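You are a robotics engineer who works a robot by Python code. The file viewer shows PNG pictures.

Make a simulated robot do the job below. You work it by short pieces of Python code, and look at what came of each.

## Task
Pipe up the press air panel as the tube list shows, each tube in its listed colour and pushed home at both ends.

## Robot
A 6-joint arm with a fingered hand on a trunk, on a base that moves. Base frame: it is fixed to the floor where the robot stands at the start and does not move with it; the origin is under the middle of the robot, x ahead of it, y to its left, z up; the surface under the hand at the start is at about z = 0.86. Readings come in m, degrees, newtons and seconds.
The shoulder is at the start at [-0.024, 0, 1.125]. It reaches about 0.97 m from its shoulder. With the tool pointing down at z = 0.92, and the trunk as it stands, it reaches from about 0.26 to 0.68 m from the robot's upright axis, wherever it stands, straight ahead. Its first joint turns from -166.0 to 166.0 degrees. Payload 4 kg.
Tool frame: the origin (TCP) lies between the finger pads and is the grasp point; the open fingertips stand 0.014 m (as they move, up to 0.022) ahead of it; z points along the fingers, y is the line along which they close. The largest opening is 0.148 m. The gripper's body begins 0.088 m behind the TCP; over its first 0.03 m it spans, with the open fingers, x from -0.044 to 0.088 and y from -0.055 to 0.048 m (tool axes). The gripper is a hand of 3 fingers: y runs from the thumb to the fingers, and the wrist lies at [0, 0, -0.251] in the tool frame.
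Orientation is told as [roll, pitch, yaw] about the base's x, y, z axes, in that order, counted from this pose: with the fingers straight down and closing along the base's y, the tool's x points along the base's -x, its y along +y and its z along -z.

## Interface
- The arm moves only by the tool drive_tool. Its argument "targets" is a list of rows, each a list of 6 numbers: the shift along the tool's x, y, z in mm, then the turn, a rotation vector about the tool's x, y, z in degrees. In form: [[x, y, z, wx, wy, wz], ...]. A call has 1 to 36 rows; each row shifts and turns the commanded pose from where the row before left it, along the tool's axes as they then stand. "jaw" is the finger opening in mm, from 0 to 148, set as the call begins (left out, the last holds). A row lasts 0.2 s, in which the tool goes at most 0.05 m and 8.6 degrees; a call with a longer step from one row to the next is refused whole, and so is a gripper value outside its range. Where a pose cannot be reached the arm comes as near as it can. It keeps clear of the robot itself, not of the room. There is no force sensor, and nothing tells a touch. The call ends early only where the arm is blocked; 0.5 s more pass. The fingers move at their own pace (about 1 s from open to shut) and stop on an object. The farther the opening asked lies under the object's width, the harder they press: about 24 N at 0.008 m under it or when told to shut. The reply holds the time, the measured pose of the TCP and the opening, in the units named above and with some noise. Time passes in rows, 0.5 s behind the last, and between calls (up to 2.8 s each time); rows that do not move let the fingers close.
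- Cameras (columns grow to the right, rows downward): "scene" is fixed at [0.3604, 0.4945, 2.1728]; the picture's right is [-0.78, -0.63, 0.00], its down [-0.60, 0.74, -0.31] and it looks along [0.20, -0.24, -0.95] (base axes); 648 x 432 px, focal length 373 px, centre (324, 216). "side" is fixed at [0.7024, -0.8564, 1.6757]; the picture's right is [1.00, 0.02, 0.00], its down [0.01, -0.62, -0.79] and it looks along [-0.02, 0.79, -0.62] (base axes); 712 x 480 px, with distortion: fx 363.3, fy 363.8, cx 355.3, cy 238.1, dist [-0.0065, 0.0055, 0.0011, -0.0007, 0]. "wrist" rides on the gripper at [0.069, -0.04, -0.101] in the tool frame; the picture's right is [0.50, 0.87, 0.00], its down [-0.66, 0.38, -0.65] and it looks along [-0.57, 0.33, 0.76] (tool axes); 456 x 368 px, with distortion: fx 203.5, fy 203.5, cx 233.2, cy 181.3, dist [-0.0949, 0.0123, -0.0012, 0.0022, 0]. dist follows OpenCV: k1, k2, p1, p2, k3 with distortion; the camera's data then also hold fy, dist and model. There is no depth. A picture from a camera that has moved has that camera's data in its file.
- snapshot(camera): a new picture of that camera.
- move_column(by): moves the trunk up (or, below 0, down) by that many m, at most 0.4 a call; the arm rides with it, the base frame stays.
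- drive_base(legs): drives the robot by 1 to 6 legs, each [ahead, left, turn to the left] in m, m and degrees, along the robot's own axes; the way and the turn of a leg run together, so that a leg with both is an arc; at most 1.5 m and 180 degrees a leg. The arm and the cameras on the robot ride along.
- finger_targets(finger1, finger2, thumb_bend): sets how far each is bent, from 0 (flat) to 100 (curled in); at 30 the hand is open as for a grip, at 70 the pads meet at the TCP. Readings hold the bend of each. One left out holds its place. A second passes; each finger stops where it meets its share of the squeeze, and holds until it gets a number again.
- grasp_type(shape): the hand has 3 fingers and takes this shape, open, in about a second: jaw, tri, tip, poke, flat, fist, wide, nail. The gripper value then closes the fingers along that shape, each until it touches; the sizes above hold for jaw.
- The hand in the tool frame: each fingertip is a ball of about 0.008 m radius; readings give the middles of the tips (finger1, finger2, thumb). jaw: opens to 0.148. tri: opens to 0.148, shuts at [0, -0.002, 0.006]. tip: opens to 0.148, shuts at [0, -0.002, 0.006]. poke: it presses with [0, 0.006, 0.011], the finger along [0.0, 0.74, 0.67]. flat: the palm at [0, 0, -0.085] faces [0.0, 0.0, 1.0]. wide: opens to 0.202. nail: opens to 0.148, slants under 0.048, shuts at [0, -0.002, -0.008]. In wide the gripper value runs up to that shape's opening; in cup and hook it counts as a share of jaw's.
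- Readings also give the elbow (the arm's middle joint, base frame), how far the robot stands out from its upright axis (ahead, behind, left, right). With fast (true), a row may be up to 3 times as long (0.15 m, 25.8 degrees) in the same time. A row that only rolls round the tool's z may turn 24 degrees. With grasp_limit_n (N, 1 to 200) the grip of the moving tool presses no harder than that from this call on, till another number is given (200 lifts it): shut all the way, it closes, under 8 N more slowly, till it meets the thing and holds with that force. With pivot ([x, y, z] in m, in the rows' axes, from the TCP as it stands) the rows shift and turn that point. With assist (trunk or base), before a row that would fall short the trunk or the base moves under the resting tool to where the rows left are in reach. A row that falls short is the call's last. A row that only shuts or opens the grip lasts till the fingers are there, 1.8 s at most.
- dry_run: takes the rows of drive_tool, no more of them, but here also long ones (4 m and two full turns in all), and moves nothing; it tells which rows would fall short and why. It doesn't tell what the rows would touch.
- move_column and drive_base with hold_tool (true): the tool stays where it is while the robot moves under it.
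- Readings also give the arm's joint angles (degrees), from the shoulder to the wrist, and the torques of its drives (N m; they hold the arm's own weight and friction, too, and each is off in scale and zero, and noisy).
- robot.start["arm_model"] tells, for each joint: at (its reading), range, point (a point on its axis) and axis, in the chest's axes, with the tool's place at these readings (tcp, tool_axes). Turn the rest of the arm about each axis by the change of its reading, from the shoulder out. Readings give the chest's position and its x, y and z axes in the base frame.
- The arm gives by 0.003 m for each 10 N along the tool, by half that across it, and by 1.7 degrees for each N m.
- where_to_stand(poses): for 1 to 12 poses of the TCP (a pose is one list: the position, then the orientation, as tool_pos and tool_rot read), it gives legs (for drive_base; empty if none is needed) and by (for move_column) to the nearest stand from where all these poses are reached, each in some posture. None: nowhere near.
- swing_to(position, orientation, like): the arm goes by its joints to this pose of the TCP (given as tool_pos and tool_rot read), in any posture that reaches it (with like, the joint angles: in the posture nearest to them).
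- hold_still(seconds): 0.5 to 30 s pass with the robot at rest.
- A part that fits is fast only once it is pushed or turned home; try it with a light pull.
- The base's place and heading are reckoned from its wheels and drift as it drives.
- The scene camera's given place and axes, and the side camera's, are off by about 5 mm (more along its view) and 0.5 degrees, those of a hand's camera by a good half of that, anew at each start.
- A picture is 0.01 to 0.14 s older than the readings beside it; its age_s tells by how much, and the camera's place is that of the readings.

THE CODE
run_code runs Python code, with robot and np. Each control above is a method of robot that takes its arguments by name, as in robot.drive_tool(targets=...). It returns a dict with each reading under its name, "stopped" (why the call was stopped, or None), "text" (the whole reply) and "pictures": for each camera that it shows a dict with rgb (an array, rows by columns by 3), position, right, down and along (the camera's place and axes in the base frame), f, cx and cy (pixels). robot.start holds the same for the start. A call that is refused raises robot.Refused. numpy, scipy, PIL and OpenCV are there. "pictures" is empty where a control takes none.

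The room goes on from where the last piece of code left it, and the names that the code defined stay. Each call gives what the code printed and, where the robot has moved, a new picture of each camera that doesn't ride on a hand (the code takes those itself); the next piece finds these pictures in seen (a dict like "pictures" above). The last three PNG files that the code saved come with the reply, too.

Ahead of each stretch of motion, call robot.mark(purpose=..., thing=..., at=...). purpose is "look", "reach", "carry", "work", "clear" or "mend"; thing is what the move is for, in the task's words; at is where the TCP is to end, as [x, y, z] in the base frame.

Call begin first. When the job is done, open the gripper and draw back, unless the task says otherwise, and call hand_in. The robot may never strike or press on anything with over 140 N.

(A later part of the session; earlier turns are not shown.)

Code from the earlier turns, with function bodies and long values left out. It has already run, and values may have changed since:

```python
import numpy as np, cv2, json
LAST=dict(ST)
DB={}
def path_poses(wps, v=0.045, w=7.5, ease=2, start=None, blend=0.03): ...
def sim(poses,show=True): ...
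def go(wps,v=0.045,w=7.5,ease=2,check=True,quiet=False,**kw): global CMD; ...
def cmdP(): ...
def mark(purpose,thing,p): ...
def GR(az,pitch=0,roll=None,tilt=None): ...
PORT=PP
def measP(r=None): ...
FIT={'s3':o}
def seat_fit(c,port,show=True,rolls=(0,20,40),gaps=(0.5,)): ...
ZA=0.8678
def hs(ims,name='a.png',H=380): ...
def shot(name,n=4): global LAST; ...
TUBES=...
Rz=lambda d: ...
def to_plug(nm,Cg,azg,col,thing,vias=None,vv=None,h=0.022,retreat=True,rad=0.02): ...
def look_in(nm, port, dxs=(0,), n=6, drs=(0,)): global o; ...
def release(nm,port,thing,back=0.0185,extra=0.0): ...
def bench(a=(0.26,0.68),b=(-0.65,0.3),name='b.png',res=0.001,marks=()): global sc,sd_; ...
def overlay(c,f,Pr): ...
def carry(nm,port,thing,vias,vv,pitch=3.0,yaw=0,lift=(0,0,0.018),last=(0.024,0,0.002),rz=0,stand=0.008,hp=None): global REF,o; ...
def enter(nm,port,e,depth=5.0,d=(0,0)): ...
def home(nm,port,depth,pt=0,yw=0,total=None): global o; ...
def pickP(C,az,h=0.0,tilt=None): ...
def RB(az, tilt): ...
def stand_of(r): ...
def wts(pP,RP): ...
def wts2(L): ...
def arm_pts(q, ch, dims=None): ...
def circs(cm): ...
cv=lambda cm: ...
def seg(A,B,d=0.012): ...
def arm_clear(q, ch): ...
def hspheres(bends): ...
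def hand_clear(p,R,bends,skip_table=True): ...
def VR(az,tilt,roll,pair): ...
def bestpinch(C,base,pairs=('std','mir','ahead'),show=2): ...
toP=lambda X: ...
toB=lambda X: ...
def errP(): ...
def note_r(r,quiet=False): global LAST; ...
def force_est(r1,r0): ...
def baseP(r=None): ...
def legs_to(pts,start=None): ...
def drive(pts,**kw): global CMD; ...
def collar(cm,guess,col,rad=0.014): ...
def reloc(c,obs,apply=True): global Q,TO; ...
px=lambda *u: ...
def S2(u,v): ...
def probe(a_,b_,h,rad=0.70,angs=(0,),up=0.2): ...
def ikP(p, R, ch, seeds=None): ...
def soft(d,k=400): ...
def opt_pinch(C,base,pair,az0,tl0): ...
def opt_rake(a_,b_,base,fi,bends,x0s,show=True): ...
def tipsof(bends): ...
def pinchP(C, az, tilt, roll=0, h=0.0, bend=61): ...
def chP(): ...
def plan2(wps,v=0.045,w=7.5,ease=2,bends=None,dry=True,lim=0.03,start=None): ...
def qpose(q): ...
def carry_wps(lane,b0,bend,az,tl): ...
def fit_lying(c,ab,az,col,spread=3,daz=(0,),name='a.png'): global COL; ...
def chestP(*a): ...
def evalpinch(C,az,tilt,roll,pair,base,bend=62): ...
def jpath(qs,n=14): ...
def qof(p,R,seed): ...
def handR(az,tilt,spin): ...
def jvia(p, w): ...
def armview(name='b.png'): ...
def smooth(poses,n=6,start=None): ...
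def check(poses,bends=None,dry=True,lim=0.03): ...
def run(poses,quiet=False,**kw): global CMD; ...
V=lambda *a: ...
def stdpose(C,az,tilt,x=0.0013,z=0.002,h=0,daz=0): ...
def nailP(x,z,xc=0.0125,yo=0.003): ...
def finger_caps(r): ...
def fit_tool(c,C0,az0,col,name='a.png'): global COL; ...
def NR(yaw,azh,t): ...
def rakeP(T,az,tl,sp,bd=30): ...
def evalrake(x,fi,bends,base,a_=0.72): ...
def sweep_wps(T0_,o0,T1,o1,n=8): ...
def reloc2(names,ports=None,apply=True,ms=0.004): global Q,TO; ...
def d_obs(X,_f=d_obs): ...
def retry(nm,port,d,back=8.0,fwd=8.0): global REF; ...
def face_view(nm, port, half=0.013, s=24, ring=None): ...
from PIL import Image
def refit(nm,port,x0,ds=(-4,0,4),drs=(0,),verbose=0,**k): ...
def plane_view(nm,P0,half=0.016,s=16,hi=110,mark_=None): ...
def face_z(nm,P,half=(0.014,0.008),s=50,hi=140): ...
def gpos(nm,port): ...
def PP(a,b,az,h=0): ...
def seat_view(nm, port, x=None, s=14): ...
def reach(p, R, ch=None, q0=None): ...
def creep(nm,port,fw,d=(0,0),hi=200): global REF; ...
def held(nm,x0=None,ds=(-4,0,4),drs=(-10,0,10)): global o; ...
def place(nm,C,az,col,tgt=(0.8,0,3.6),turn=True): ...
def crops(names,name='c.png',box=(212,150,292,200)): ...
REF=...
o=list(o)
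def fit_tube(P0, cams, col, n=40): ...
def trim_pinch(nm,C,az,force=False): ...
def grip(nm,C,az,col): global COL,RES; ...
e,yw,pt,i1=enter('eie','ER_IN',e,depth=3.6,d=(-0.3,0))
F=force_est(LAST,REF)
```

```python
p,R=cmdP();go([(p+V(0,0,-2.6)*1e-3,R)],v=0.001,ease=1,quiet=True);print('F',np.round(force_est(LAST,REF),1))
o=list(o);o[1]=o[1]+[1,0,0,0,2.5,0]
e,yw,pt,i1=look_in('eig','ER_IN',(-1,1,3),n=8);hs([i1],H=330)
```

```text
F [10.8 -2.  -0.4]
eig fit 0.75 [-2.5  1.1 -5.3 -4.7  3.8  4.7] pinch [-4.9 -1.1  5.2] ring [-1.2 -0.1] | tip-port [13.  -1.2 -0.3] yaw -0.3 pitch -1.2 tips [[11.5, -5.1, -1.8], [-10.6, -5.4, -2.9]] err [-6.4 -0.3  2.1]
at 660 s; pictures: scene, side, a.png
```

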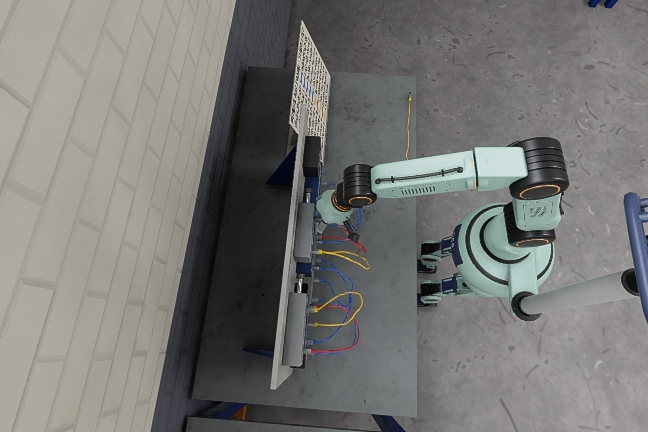

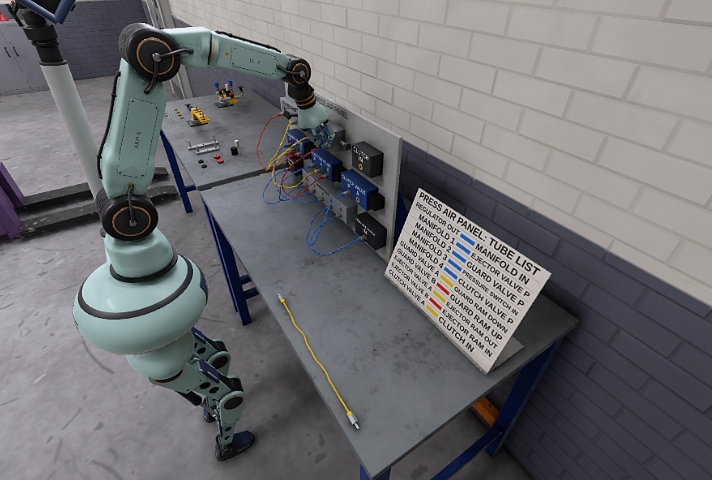

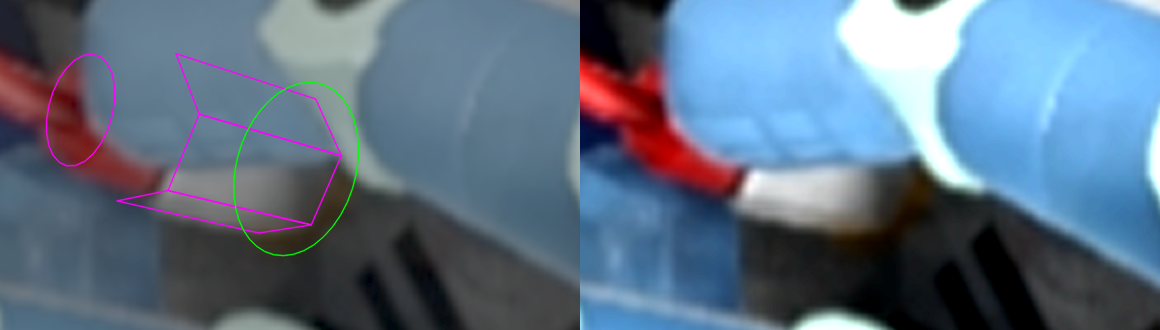

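```python
p,R=cmdP();go([(p+V(4.0,0.7,-0.3)*1e-3,R)],v=0.003,ease=1,quiet=True);print('F',np.round(force_est(LAST,REF),1))
e,yw,pt,i1=look_in('eih','ER_IN',(-3,-1,1),n=8)
if e[0]>0.0128:
    print(release('eii','ER_IN','red tube 9 at EJECTOR RAM IN',back=0.0205))
    if 'eiis' in DB:crops(['eiis','eois','gufs'])
    bench(a=(0.26,0.68),b=(-0.87,0.05),res=0.0007)
else:hs([i1],H=330)
```

```text
F [16.8 -1.3 -1.2]
eih fit 0.70 [-3.5  1.4 -4.8 -6.1  4.   6.5] pinch [-4.9 -2.1  4.9] ring [-1.1 -0.6] | tip-port [13.2 -1.3 -0.4] yaw -1.5 pitch -1.0 tips [[10.8, -5.8, -3.2], [-11.1, -6.7, -2.8]] err [-9.2 -0.6  1.7]
F [-3.9 -1.2 -0.1]
eii fit 0.99 [ 6.5  1.5 -2.2 -5.3  4.2  7.3] pinch [-5.4 -2.1  3.8] ring [-3.2 -5.3] | tip-port [11.1 -0.7  0.3] yaw -1.0 pitch -0.6 tips [[9.6, 4.2, -0.2], [-9.9, 2.1, -0.2]] err [-1.  -1.2  0.1]
NOT HOME?
False
at 662 s; pictures: scene, side, a.png, b.png
```

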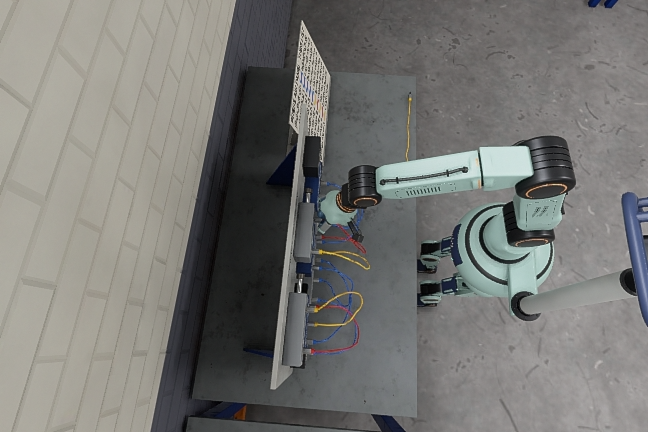

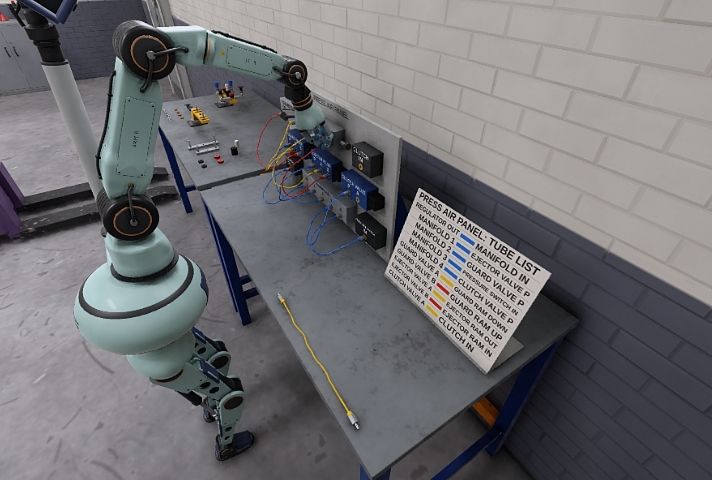

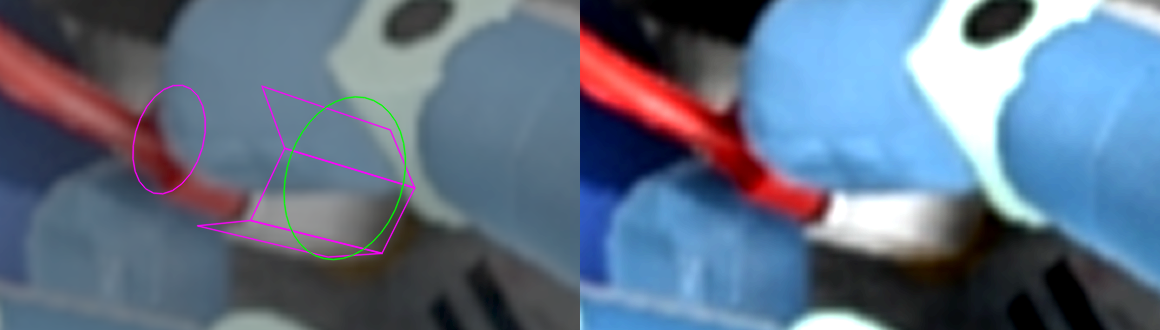

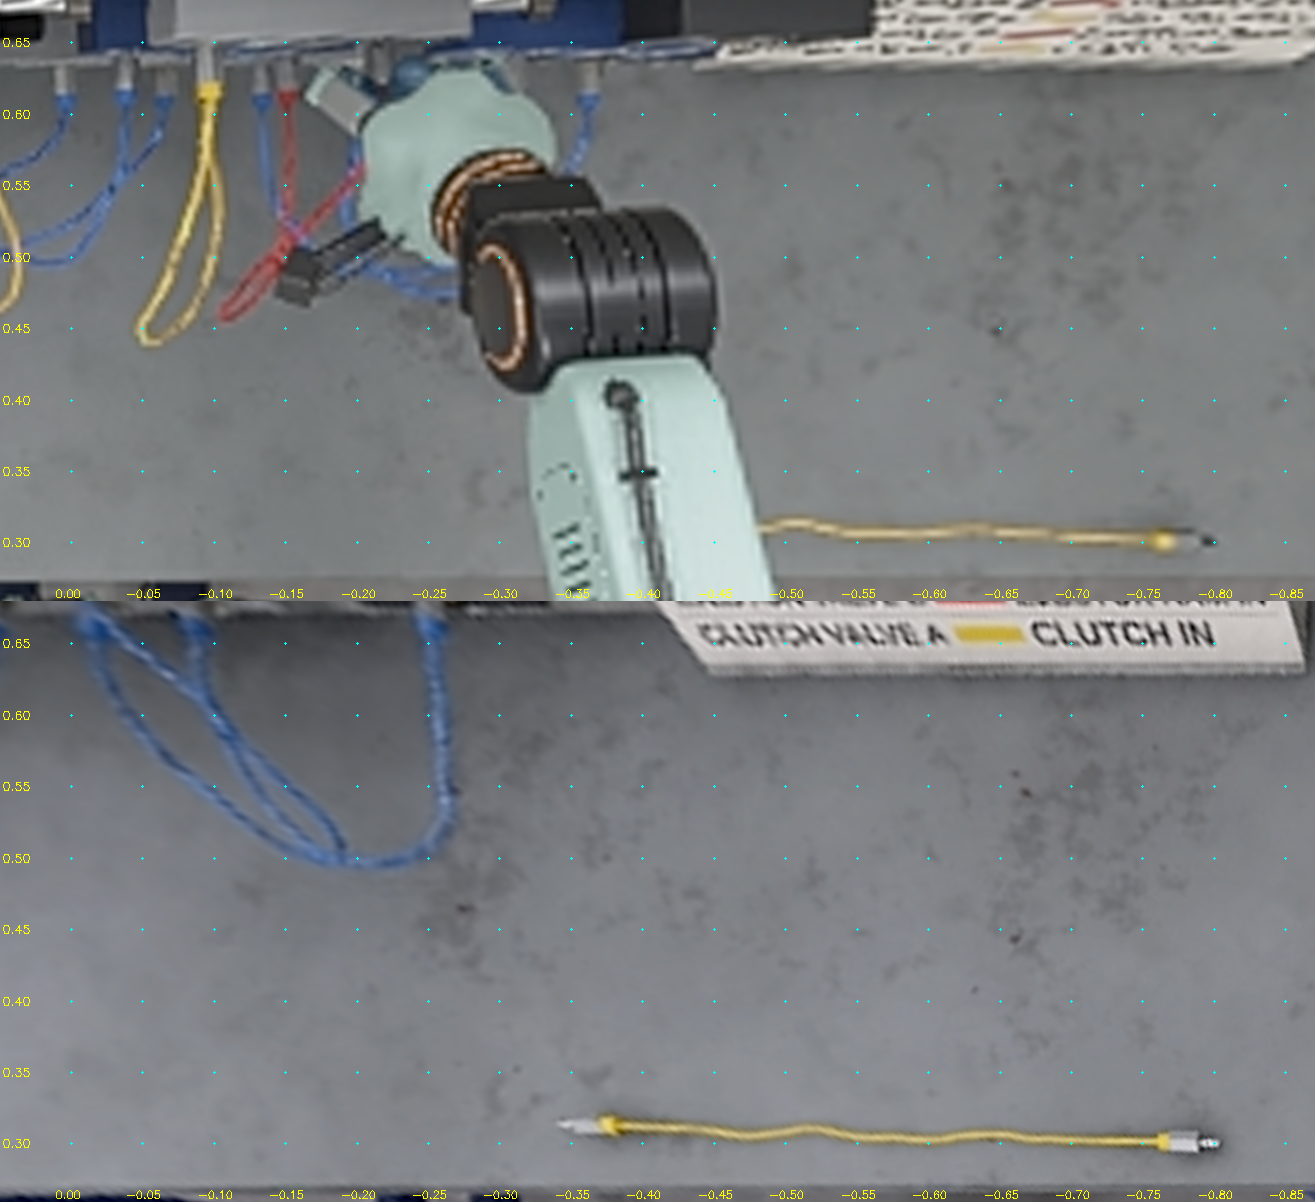

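```python
c=shot('eij',16);z3=np.array([-0.5,0,0.])
ims=[seat_view(n,p_,z3) for n,p_ in(('eif','ER_IN'),('eig','ER_IN'),('eih','ER_IN'),('eij','ER_IN'),('eoh','ER_OUT'),('eoi','ER_OUT'))]
Image.fromarray(np.vstack([np.hstack(ims[i:i+2]) for i in(0,2,4)])).save('a.png')
for n in('eif','eig','eih','eij','eoh','eoi'):
    p,R=measP(DB[n]['r']);print(n,np.round(p*1e3,1),np.round((p+R@np.mean(DB[n]['r']['fingertips'][:2],0))*1e3,1))
```

```text
eif [ 609.6 -116.9 1189.9] [ 601.8 -117.4 1190.2]
eig [ 612.  -117.5 1187.7] [ 606.2 -117.5 1188.1]
eih [ 613.1 -117.1 1186.9] [ 606.3 -117.8 1187.6]
eij [ 600.9 -117.7 1185.7] [ 603.8 -117.6 1187. ]
eoh [ 609.8  -25.8 1188.7] [ 605.   -25.6 1189. ]
eoi [ 601.6  -26.8 1187.6] [ 604.1  -26.8 1187.6]
at 662 s; pictures: a.png
```

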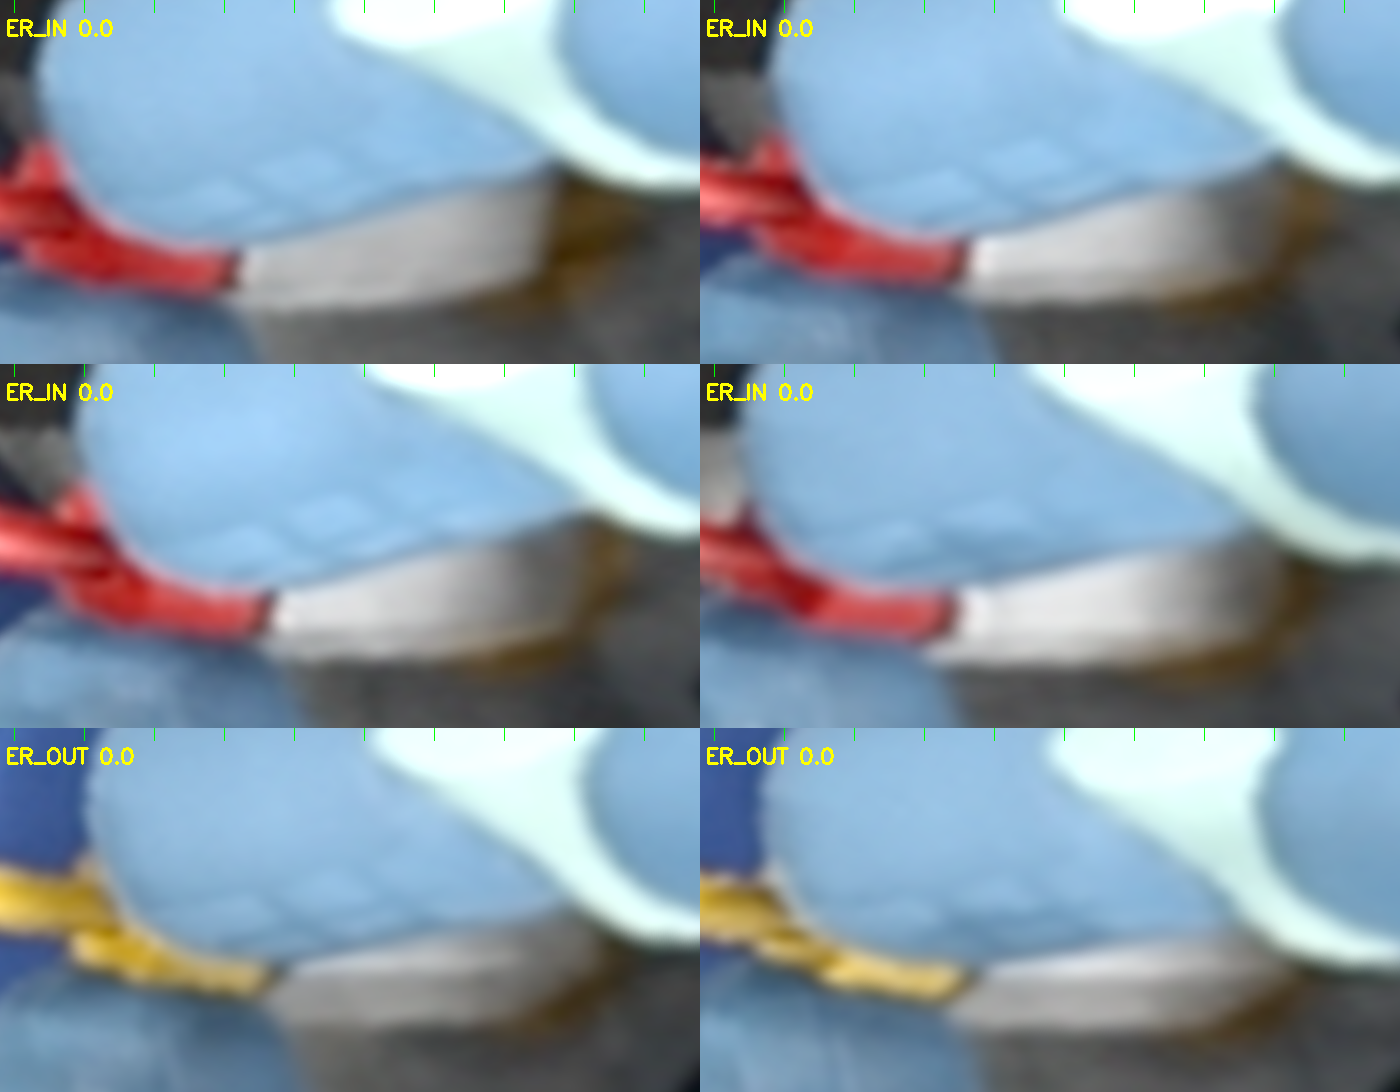

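```python
mark('clear','red tube 9 at EJECTOR RAM IN',cmdP()[0]); note_r(robot.finger_targets(finger1=61,finger2=61),True); c=shot('eiks',8); x,im=seat_fit(c,'ER_IN'); print(x); crops(['eiks','eois','gufs'])
```

```text
ER_IN seat: cost 0.53 gap 1.3 mm ring [-1.4 -1.1] roll,yaw,pitch [65.9 -0.6  0.6]
[-1.3514 -1.0719  1.2926 65.929  -0.5621  0.6021]
at 663 s; pictures: scene, side, c.png
```

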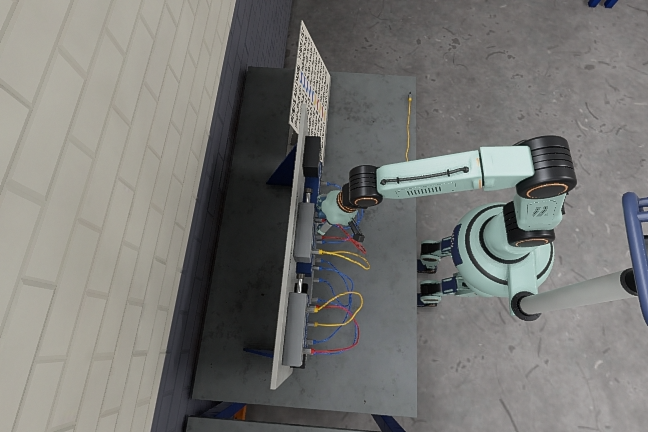

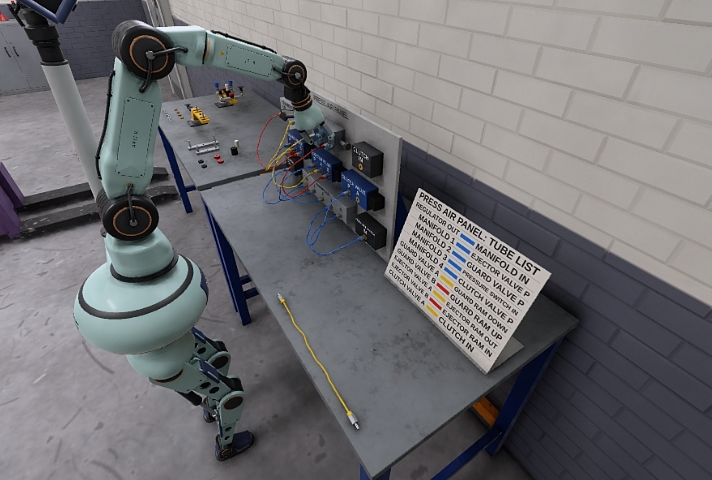

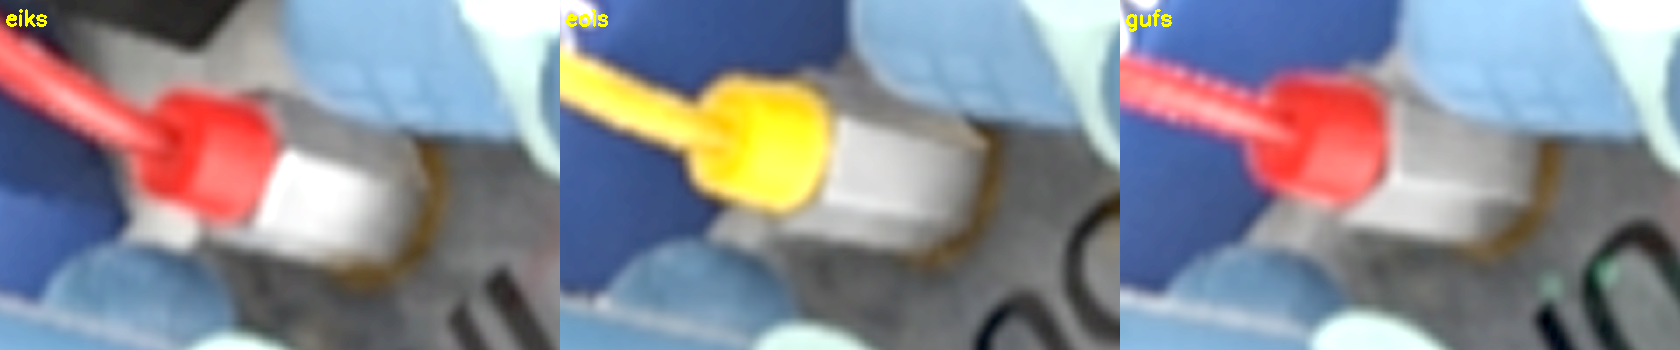

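```python
import inspect
print(PORT['CV_A'],PORT['CL_IN'],PORT['CV_P'])
print(cmdP(), measP())
print(TUBES.keys())
```

```text
[ 0.6323 -0.2863  1.0624] [ 0.6325 -0.3015  1.1824] [ 0.6321 -0.2353  1.062 ]
(array([ 0.6019, -0.1165,  1.1856]), array([[-0.0784,  0.9368,  0.341 ],
       [ 0.9969,  0.0744,  0.0249],
       [-0.0021,  0.3419, -0.9397]])) (array([ 0.5992, -0.1177,  1.1845]), array([[-0.0777,  0.9365,  0.3419],
       [ 0.997 ,  0.0738,  0.0244],
       [-0.0024,  0.3427, -0.9394]]))
dict_keys(['t1', 't2', 't3', 't4', 't5', 'y6', 'r7', 'y8'])
at 663 s; pictures: none, as the robot has not moved
```

```python
bench(a=(0.24,0.70),b=(-0.85,0.1),res=0.0008)
```

```text
at 663 s; pictures: b.png
```

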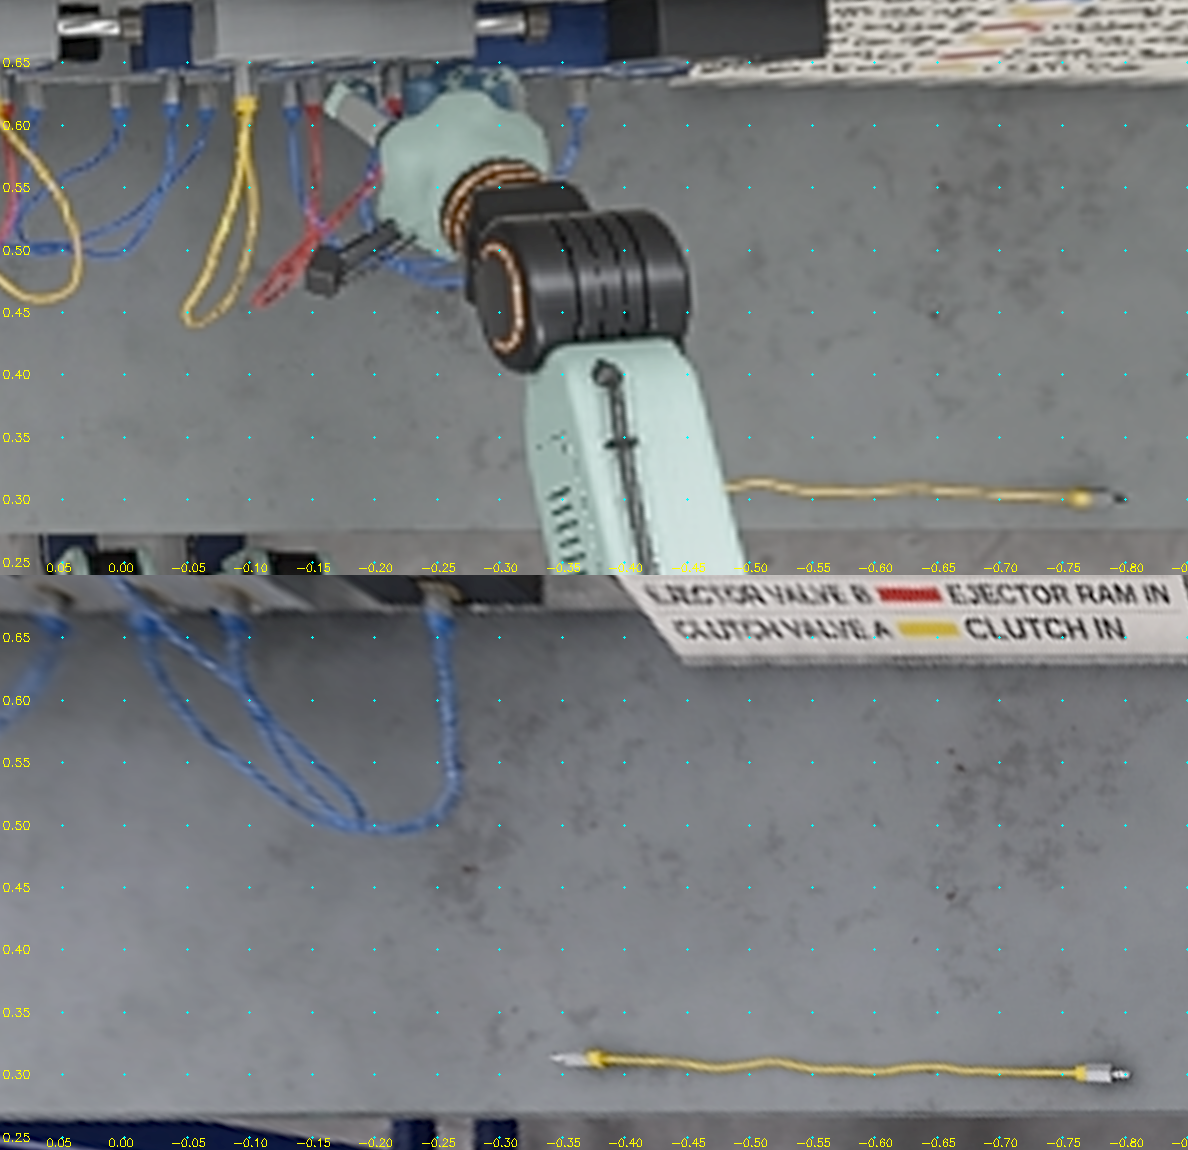

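```python
p,R=cmdP()
C1=V(0.313,-0.372,ZA)
ph,Rh=pickP(C1,90,0.02)
print(ph)
for az2,C2 in [(-120,V(0.41,-0.50,ZA)),(-135,V(0.40,-0.46,ZA)),(-100,V(0.47,-0.54,ZA))]:
    pk,Rk=pickP(C2,az2,0.0)
    wps=[(p+[-0.016,0,0.024],R),(V(0.50,-0.20,1.2),GR(20)),(V(0.36,-0.34,1.02),GR(80)),(ph,Rh),(ph-[0,0,0.02],Rh),(V(0.40,-0.36,1.0),GR(60)),(V(0.58,-0.29,1.066),GR(0)),(V(0.55,-0.34,1.09),GR(-20)),(pk+[0,0,0.05],Rk),(pk,Rk),(pk+[0.03,0.04,0.15],GR(az2*0.7)),(V(0.58,-0.30,1.186),GR(0))]
    poses=path_poses(wps,0.045,7.5,2)
    qs,es=sim(poses);check(poses,dry=False)
    k=np.argmin([np.linalg.norm(a-pk) for a,b in poses]);print(az2,'q pick',np.round(qs[k]))
    k=np.argmin([np.linalg.norm(a-ph) for a,b in poses]);print('q pick1',np.round(qs[k]))
```

```text
[ 0.313  -0.385   0.8916]
n 63 maxerr 0.0 qmin [  -5.   -2.    0.   93.  -43.   22. -163.] qmax [ 48.  42.   0. 121.  44.  56. 125.] dq [ 7.  6.  0.  7.  9.  4. 18.]
n 63 maxerr 0.0 qmin [  -5.   -2.    0.   93.  -43.   22. -163.] qmax [ 48.  42.   0. 121.  44.  56. 125.] dq [ 7.  6.  0.  7.  9.  4. 18.]
{'fing-table': (18, 45)} q end [ 18.  11.   0.  98.  13.  43. -26.]
-120 q pick [  48.   38.    0.  117.   28.   45. -163.]
q pick1 [  48.   38.    0.  117.   28.   45. -163.]
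n 67 maxerr 0.0 qmin [  -5.   -2.    0.   93.  -41.   23. -163.] qmax [ 48.  43.   0. 121.  44.  56. 135.] dq [ 7.  6.  0.  7.  9.  4. 18.]
n 67 maxerr 0.0 qmin [  -5.   -2.    0.   93.  -41.   23. -163.] qmax [ 48.  43.   0. 121.  44.  56. 135.] dq [ 7.  6.  0.  7.  9.  4. 18.]
{'fing-table': (17, 47)} q end [ 18.  11.   0.  98.  13.  43. -26.]
-135 q pick [  48.   38.    0.  117.   28.   45. -163.]
q pick1 [  48.   38.    0.  117.   28.   45. -163.]
n 57 maxerr 0.0 qmin [  -5.   -2.    0.   93.  -44.   21. -163.] qmax [ 48.  45.   0. 121.  44.  56. 105.] dq [ 7.  6.  0.  7.  9.  4. 18.]
n 57 maxerr 0.0 qmin [  -5.   -2.    0.   93.  -44.   21. -163.] qmax [ 48.  45.   0. 121.  44.  56. 105.] dq [ 7.  6.  0.  7.  9.  4. 18.]
{'fing-table': (18, 15)} q end [ 18.  11.   0.  98.  13.  43. -26.]
-100 q pick [  48.   38.    0.  117.   29.   45. -163.]
q pick1 [  48.   38.    0.  117.   29.   45. -163.]
at 663 s; pictures: none, as the robot has not moved
```

```python
COL='yellow'
res=to_plug('cva',(0.313,-0.374),90,'yellow','yellow tube 10, first plug',vias=[(V(0.545,-0.175,1.215),GR(8)),(V(0.40,-0.32,1.08),GR(62))],vv=[0.035,0.045],h=0.02)
print(res)
```

```text
tubes {} of 19
n 19 maxerr 0.0 qmin [  -5.    1.    0.   93.   -1.   43. -163.] qmax [ 49.  38.   0. 120.  35.  56.  -0.] dq [ 5.  5.  0.  5.  8.  3. 17.]
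clear mm: {'finger-top': (8, 0), 'finger-table': (23, 18)}
t 667.4 stop None P [ 0.3118 -0.3865  0.89  ] err [-1.2  0.5 -1.6] q [49.3, 38.2, 0.0, 116.9, 27.5, 45.5, -164.0]
cva lie [ 311.1 -374.3  867.6   90.4    2.5    3.1] cost 0.60 tips [[0.8, 20.8, 21.7], [1.2, -21.9, 22.7]] err [-1.9 -0.3 -1.4]
(array([ 0.311 , -0.3745,  0.8678]), np.float64(90.40564294434284))
at 667 s; pictures: scene, side, a.png
```

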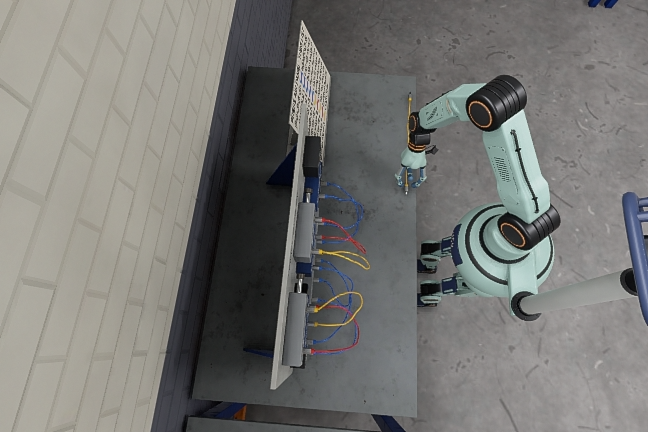

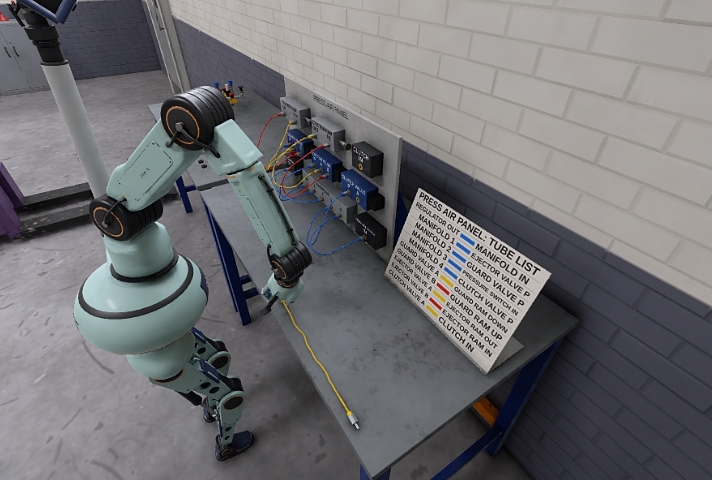

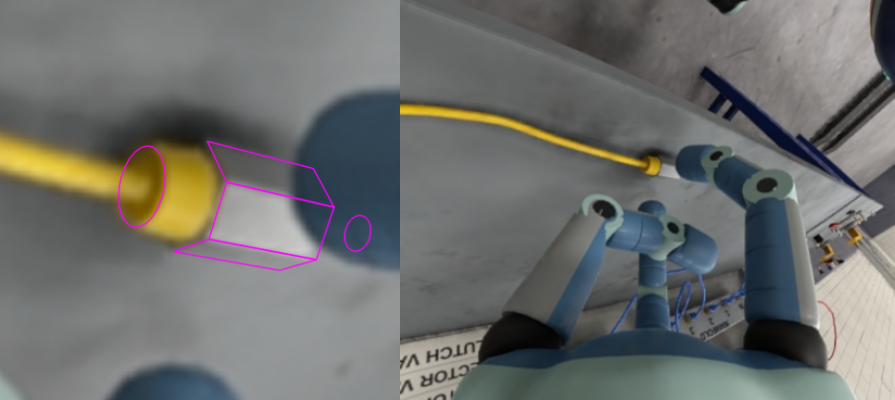

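```python
TG=np.array([1.7,0,3.4]);AX=-0.0013
C,az=res
ok=grip('cvb',C,az,'yellow');print(ok)
```

```text
cvb lie [ 312.1 -373.9  867.4   88.7   -0.2    4.5] cost 0.71 tips [[0.5, 20.5, 2.3], [2.6, -22.1, 3.3]] err [-0.7 -0.5 -0.8]
trim mm [-0.6  0.1  0.4] deg 1.7
pinch [[8.4, 2.0, -0.1], [-13.0, 3.1, 2.9]] [72.0, 69.0, 100.0] dz -1.1
  0.898 [  8.5  -1.4  -4.7   0.1   3.2 -37.7]
  0.940 [  8.8  -2.2  -5.4  -2.6  -0.9 -37.3]
  0.949 [ 8.4 -1.3 -6.4 -4.6 -6.  13.3]
pinch at [-7.4 -0.9  4.6] [  8.5  -1.4  -4.7   0.1   3.2 -37.7]
True
at 670 s; pictures: scene, side, a.png
```

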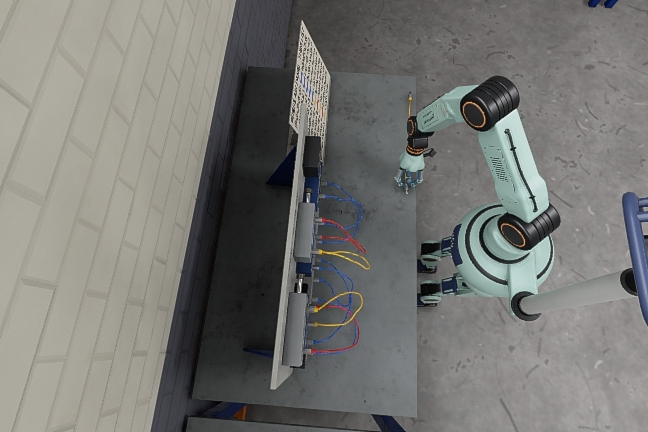

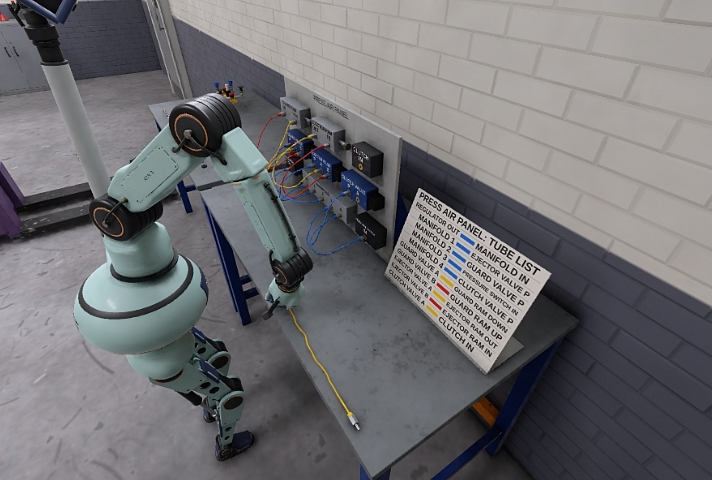

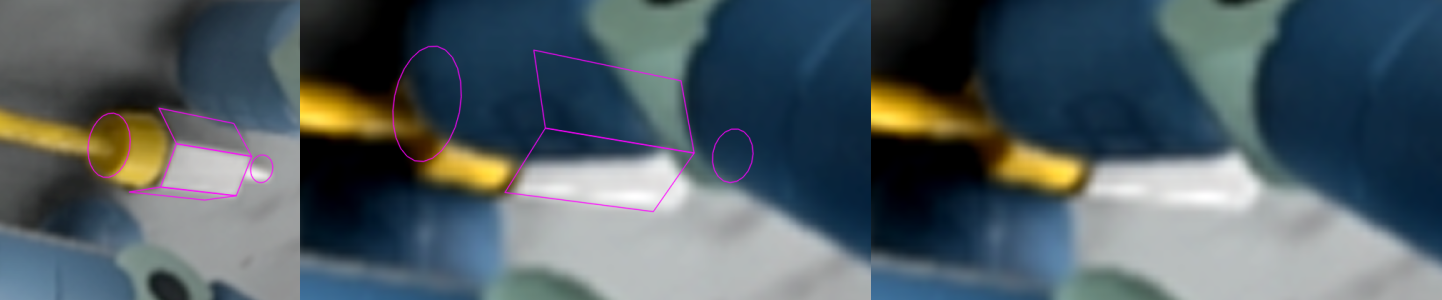

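```python
for k in FIT:
    if k.endswith('h') and k in DB:
        r=DB[k]['r'];print(k,np.round(np.array(r['fingertips'][:2])*1e3,1).tolist(),r['bend'],np.round(FIT[k][1],1))
```

```text
a3h [[11.3, 3.4, 1.4], [-13.3, 7.0, 2.9]] [70.0, 68.0, 100.0] [ 5.1  1.3 -2.8 -8.1 -3.7 42.3]
b1bh [[11.3, 1.4, -0.4], [-11.1, 1.6, 1.1]] [71.0, 71.0, 100.0] [  3.5  -1.3  -3.5  -4.2  -0.6 -19.4]
b1h [[9.8, -1.3, -0.6], [-10.6, -1.3, 0.8]] [72.0, 72.0, 100.0] [-0.5  3.7 -2.5  0.4  5.9 63. ]
b1lh [[9.4, 1.9, 0.9], [-10.7, 1.9, -0.1]] [71.0, 71.0, 100.0] [ 6.3  0.1 -4.8  1.8  6.3 75.1]
b2jh [[11.6, 0.5, 1.2], [-10.4, 2.3, -0.5]] [71.0, 71.0, 100.0] [ 5.5 -0.2 -5.2 -4.4 -1.  25.9]
b3bh [[10.5, 1.5, 0.0], [-10.7, 1.1, 0.3]] [71.0, 71.0, 100.0] [ 5.9 -0.1 -4.2 -0.1  2.1 -1.6]
b3ih [[10.2, 1.4, 0.9], [-11.1, 2.5, 1.2]] [71.0, 71.0, 100.0] [ 6.3  0.1 -5.   0.   4.  16. ]
b5ah [[11.0, 1.7, 1.6], [-9.8, 0.3, 0.1]] [71.0, 71.0, 100.0] [ 5.9  0.1 -4.4 -1.5  2.9  3. ]
m4h [[11.5, 0.8, 0.6], [-9.1, 2.3, 0.4]] [71.0, 72.0, 100.0] [ 6.8  1.3 -4.9  1.1  9.8 -2.3]
b5qh [[10.0, 2.6, 0.0], [-10.8, 2.1, -0.4]] [71.0, 71.0, 100.0] [  5.2  -0.4  -3.2   1.1   3.9 -16.1]
y2ch [[10.6, 1.3, 0.0], [-9.9, 2.8, 0.0]] [71.0, 71.0, 100.0] [ 5.7  0.1 -3.4  0.8  2.9 65.5]
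r2bh [[9.9, 1.9, 0.1], [-11.3, 2.0, 0.0]] [71.0, 71.0, 100.0] [  5.2  -0.8  -4.6  -4.4   2.  -15.8]
y2eh [[10.1, 1.0, -0.5], [-11.1, 1.4, 0.2]] [71.0, 71.0, 100.0] [ 6.5 -0.3 -4.3 -1.9  5.5 38.4]
r2gh [[12.2, 3.2, 2.2], [-12.4, 3.9, 2.1]] [70.0, 70.0, 100.0] [  4.5  -0.1  -4.3  15.1   4.  -13.8]
r2jh [[9.6, 0.8, -0.2], [-10.7, 0.5, -0.3]] [71.0, 71.0, 100.0] [ 5.9 -1.  -4.7 -5.4 -1.5 41.8]
y8bh [[11.1, 4.6, 2.8], [-8.3, 0.0, 0.6]] [69.0, 72.0, 100.0] [ 4.6  0.7 -6.6 -5.8  6.8 58.5]
y8eh [[11.1, 2.3, -0.4], [-9.5, 1.5, 0.9]] [71.0, 71.0, 100.0] [ 6.3  0.8 -4.5 -0.9  6.1 61.5]
r9bh [[9.6, 3.0, -0.1], [-10.7, 2.2, -0.3]] [71.0, 71.0, 100.0] [ 6.4 -0.  -3.6  1.5  5.4  5.2]
y8hh [[11.3, 1.7, -0.1], [-11.2, 2.5, -0.7]] [71.0, 71.0, 100.0] [  4.9   0.3  -3.8   1.6   6.2 -11.9]
eoh [[10.0, -4.3, -1.8], [-9.6, -4.4, -2.1]] [73.0, 73.0, 100.0] [-0.1  0.2 -6.  -1.4  5.  -7.3]
r9gh [[11.3, 2.0, 0.0], [-10.2, 2.2, -0.5]] [71.0, 71.0, 100.0] [ 6.   0.3 -3.9 -2.1  4.3 13.1]
eih [[10.8, -5.8, -3.2], [-11.1, -6.7, -2.8]] [73.0, 74.0, 100.0] [-3.5  1.4 -4.8 -6.1  4.   6.5]
cvbh [[8.4, 2.0, -0.1], [-13.0, 3.1, 2.9]] [72.0, 69.0, 100.0] [  8.5  -1.4  -4.7   0.1   3.2 -37.7]
at 670 s; pictures: none, as the robot has not moved
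```

```python
p,R=cmdP()
mark('carry','yellow tube 10, first plug to CLUTCH VALVE A',V(0.59,-0.286,1.066))
go([(p+[0.002,0,0.016],R),(p+[0.03,0.0,0.04],Rz(-4)@R)],v=[0.012,0.02],ease=1)
held('cvc',x0=np.array([8,-1.4,-4.7,0,5,-37.7]),drs=(-20,-10,0,10,20))
```

```text
t 671.0 stop None P [ 0.3408 -0.3867  0.9107] err [-2.2 -0.5 -0.9] q [46.9, 36.6, 0.0, 114.1, 28.3, 48.5, -157.6]
  0.831 [  7.7  -1.   -3.1   5.6   8.3 -50.1]
  0.832 [  7.6  -1.2  -2.9   6.1   8.2 -52.3]
  0.850 [  8.   -1.4  -3.6   3.7   6.3 -46.5]
pinch at [-6.6 -0.5  3.6] [  7.8  -1.2  -3.2   5.1   7.6 -49.6] [[8.4, 2.0, -0.1], [-13.0, 3.1, 2.9]]
at 671 s; pictures: scene, side, a.png
```

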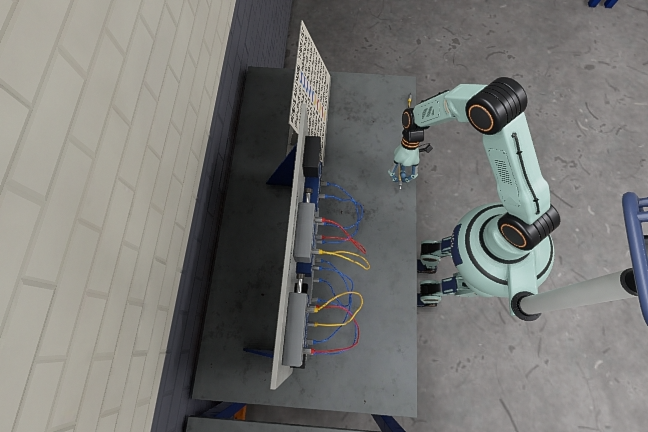

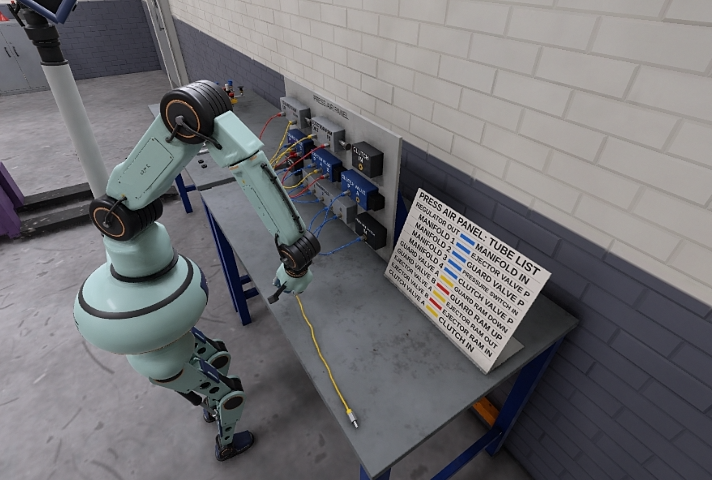

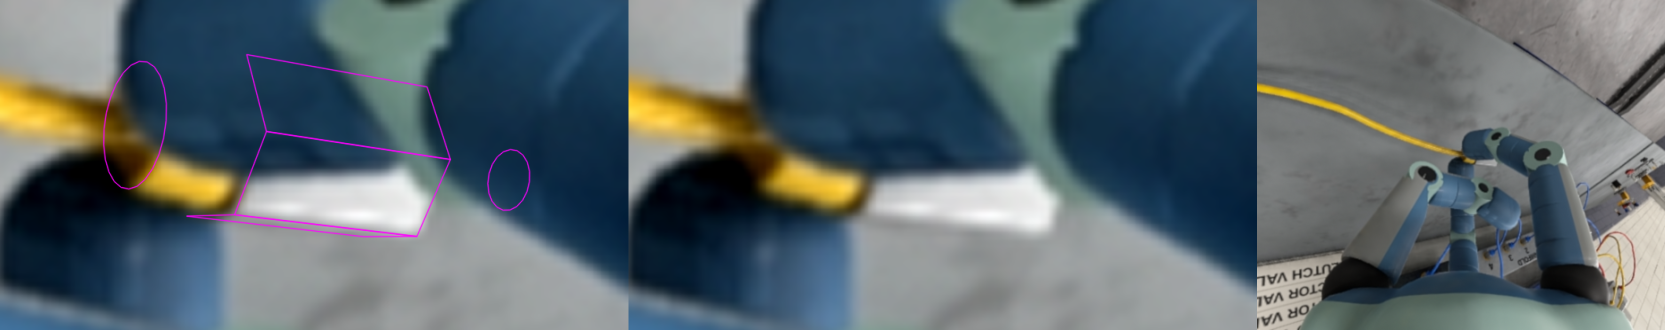

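```python
ims=[overlay(DB[k],FIT[k],np.array([0,0,5.])) for k in ['y8eh','y8hh','cvc']]
import cv2
from PIL import Image
H=min(i.shape[0] for i in ims);W=min(i.shape[1] for i in ims)
Image.fromarray(np.vstack([np.asarray(i)[:H,:W] for i in ims])).save('a.png')
```

```text
at 671 s; pictures: a.png
```

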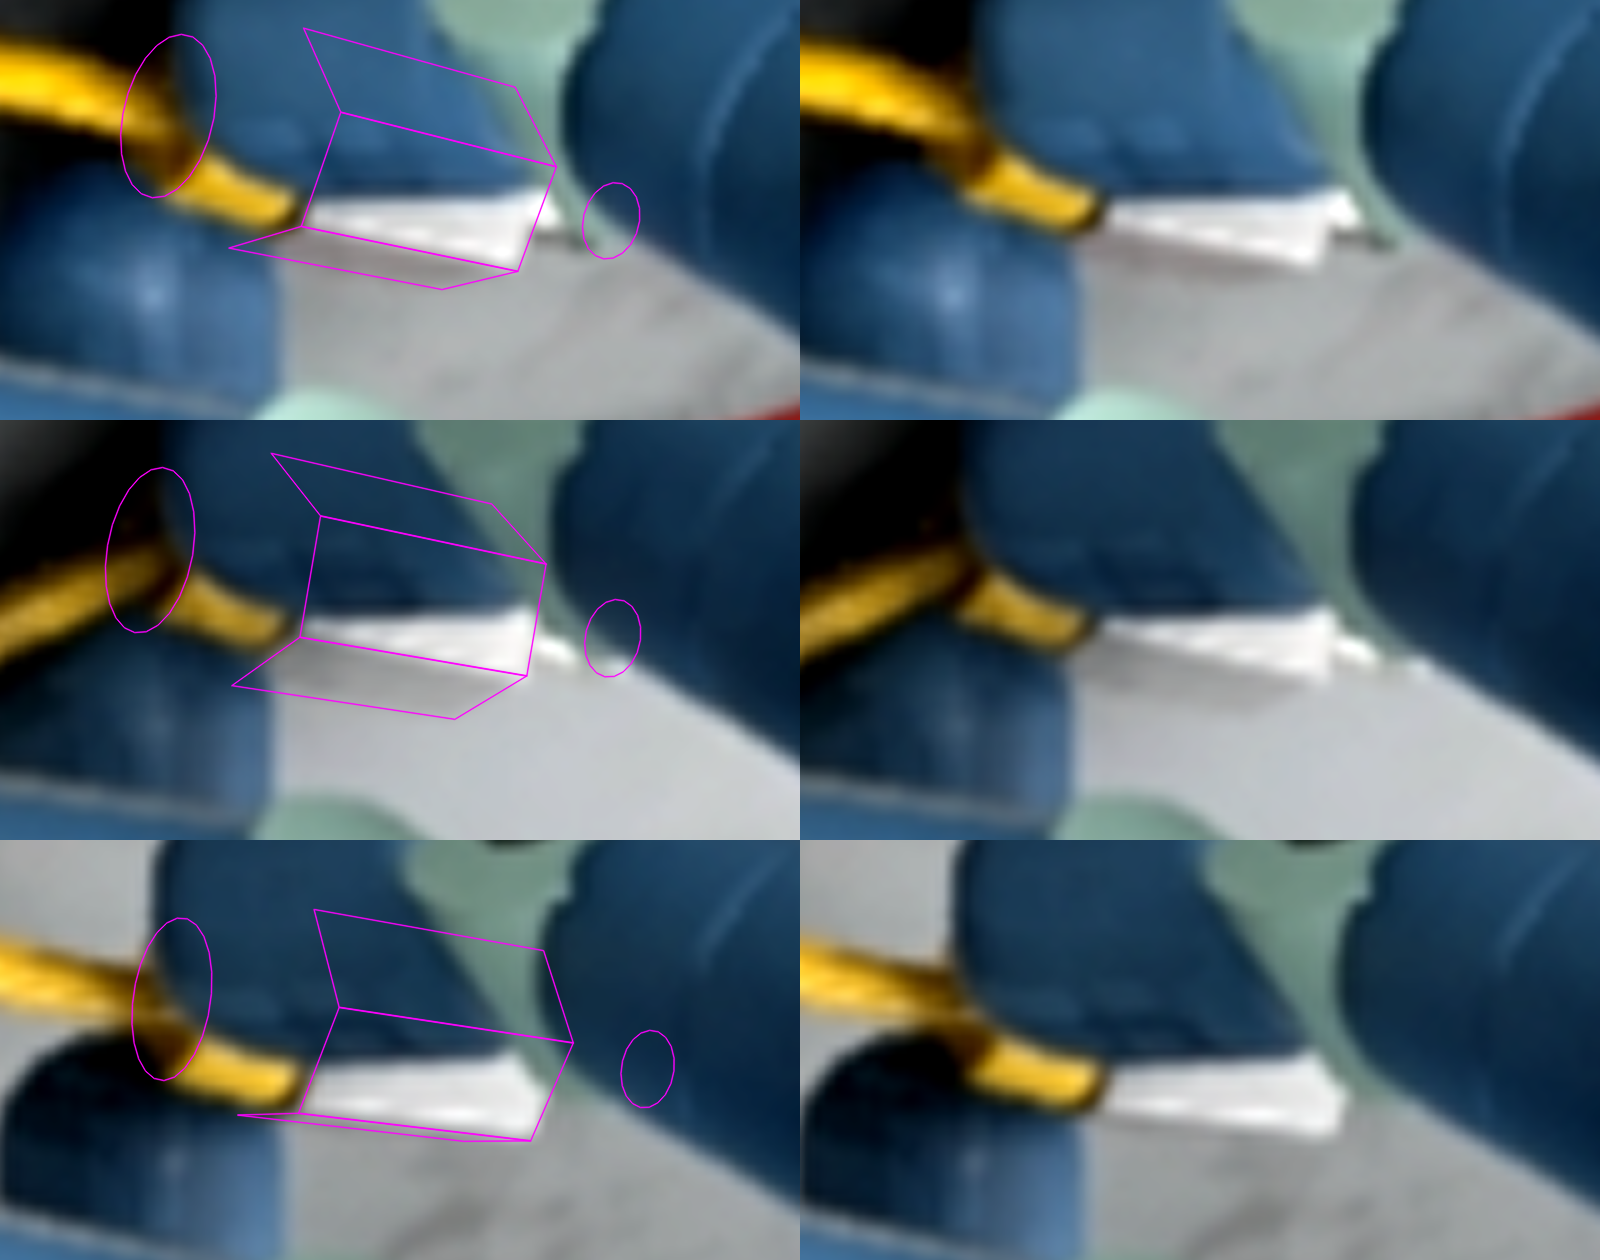

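```python
res=carry('cvd','CV_A','yellow tube 10, first plug to CLUTCH VALVE A',[(V(0.46,-0.425,1.02),GR(56)),(V(0.54,-0.41,1.115),GR(26)),(V(0.56,-0.33,1.135),GR(4))],[0.04,0.04,0.035],pitch=8,yaw=3,stand=0.011,lift=(0.02,-0.006,0.018))
print(res)
```

```text
tubes {'t5': (29, 19, 'finger')} of 20
n 20 maxerr 0.0 qmin [  14.   14.    0.   96.    8.   32. -157.] qmax [ 47.  36.   0. 114.  35.  56. -18.] dq [ 4.  3.  0.  3.  5.  5. 14.]
clear mm: {'finger-mid': (30, 19)}
t 675.6 stop None P [ 0.579  -0.2854  1.0651] err [-1.  -0.4 -0.3] q [14.4, 20.8, 0.0, 103.6, 8.2, 33.5, -18.2]
  0.741 [  7.1  -0.8  -2.7   5.6  11.  -57.4]
  0.742 [  7.5  -1.1  -2.9   4.2   9.9 -59.2]
  0.743 [  7.8  -1.2  -3.1   4.1   9.7 -57.7]
  0.749 [  7.2  -0.9  -2.8   6.   11.6 -57.8]
cvd 0.74 [  7.4  -1.   -2.9   4.8  10.4 -58.2] sp 1.9 pinch [-6.1 -0.8  3.6] ring [-1.8 -0.8] 27/69 | tip-ring [-10.9   1.8   2.1] u 2.7 v 0.2 yaw 1.8 pitch 3.8 | tips [[8.4, 2.0, -0.1], [-13.0, 3.1, 2.9]] err [-1.6 -0.9 -0.3]
cvd M4 [-0.5 -0.2] vis 0.84 cost 0.50 con 24 dist 0.241
cvd PS [-0.3 -0.4] vis 1.02 cost 0.48 con 24 dist 0.268
(array([-10.9025,   1.7617,   2.0799]), np.float64(1.821371148630744), np.float64(3.8378853016272396))
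at 676 s; pictures: scene, side, a.png
```

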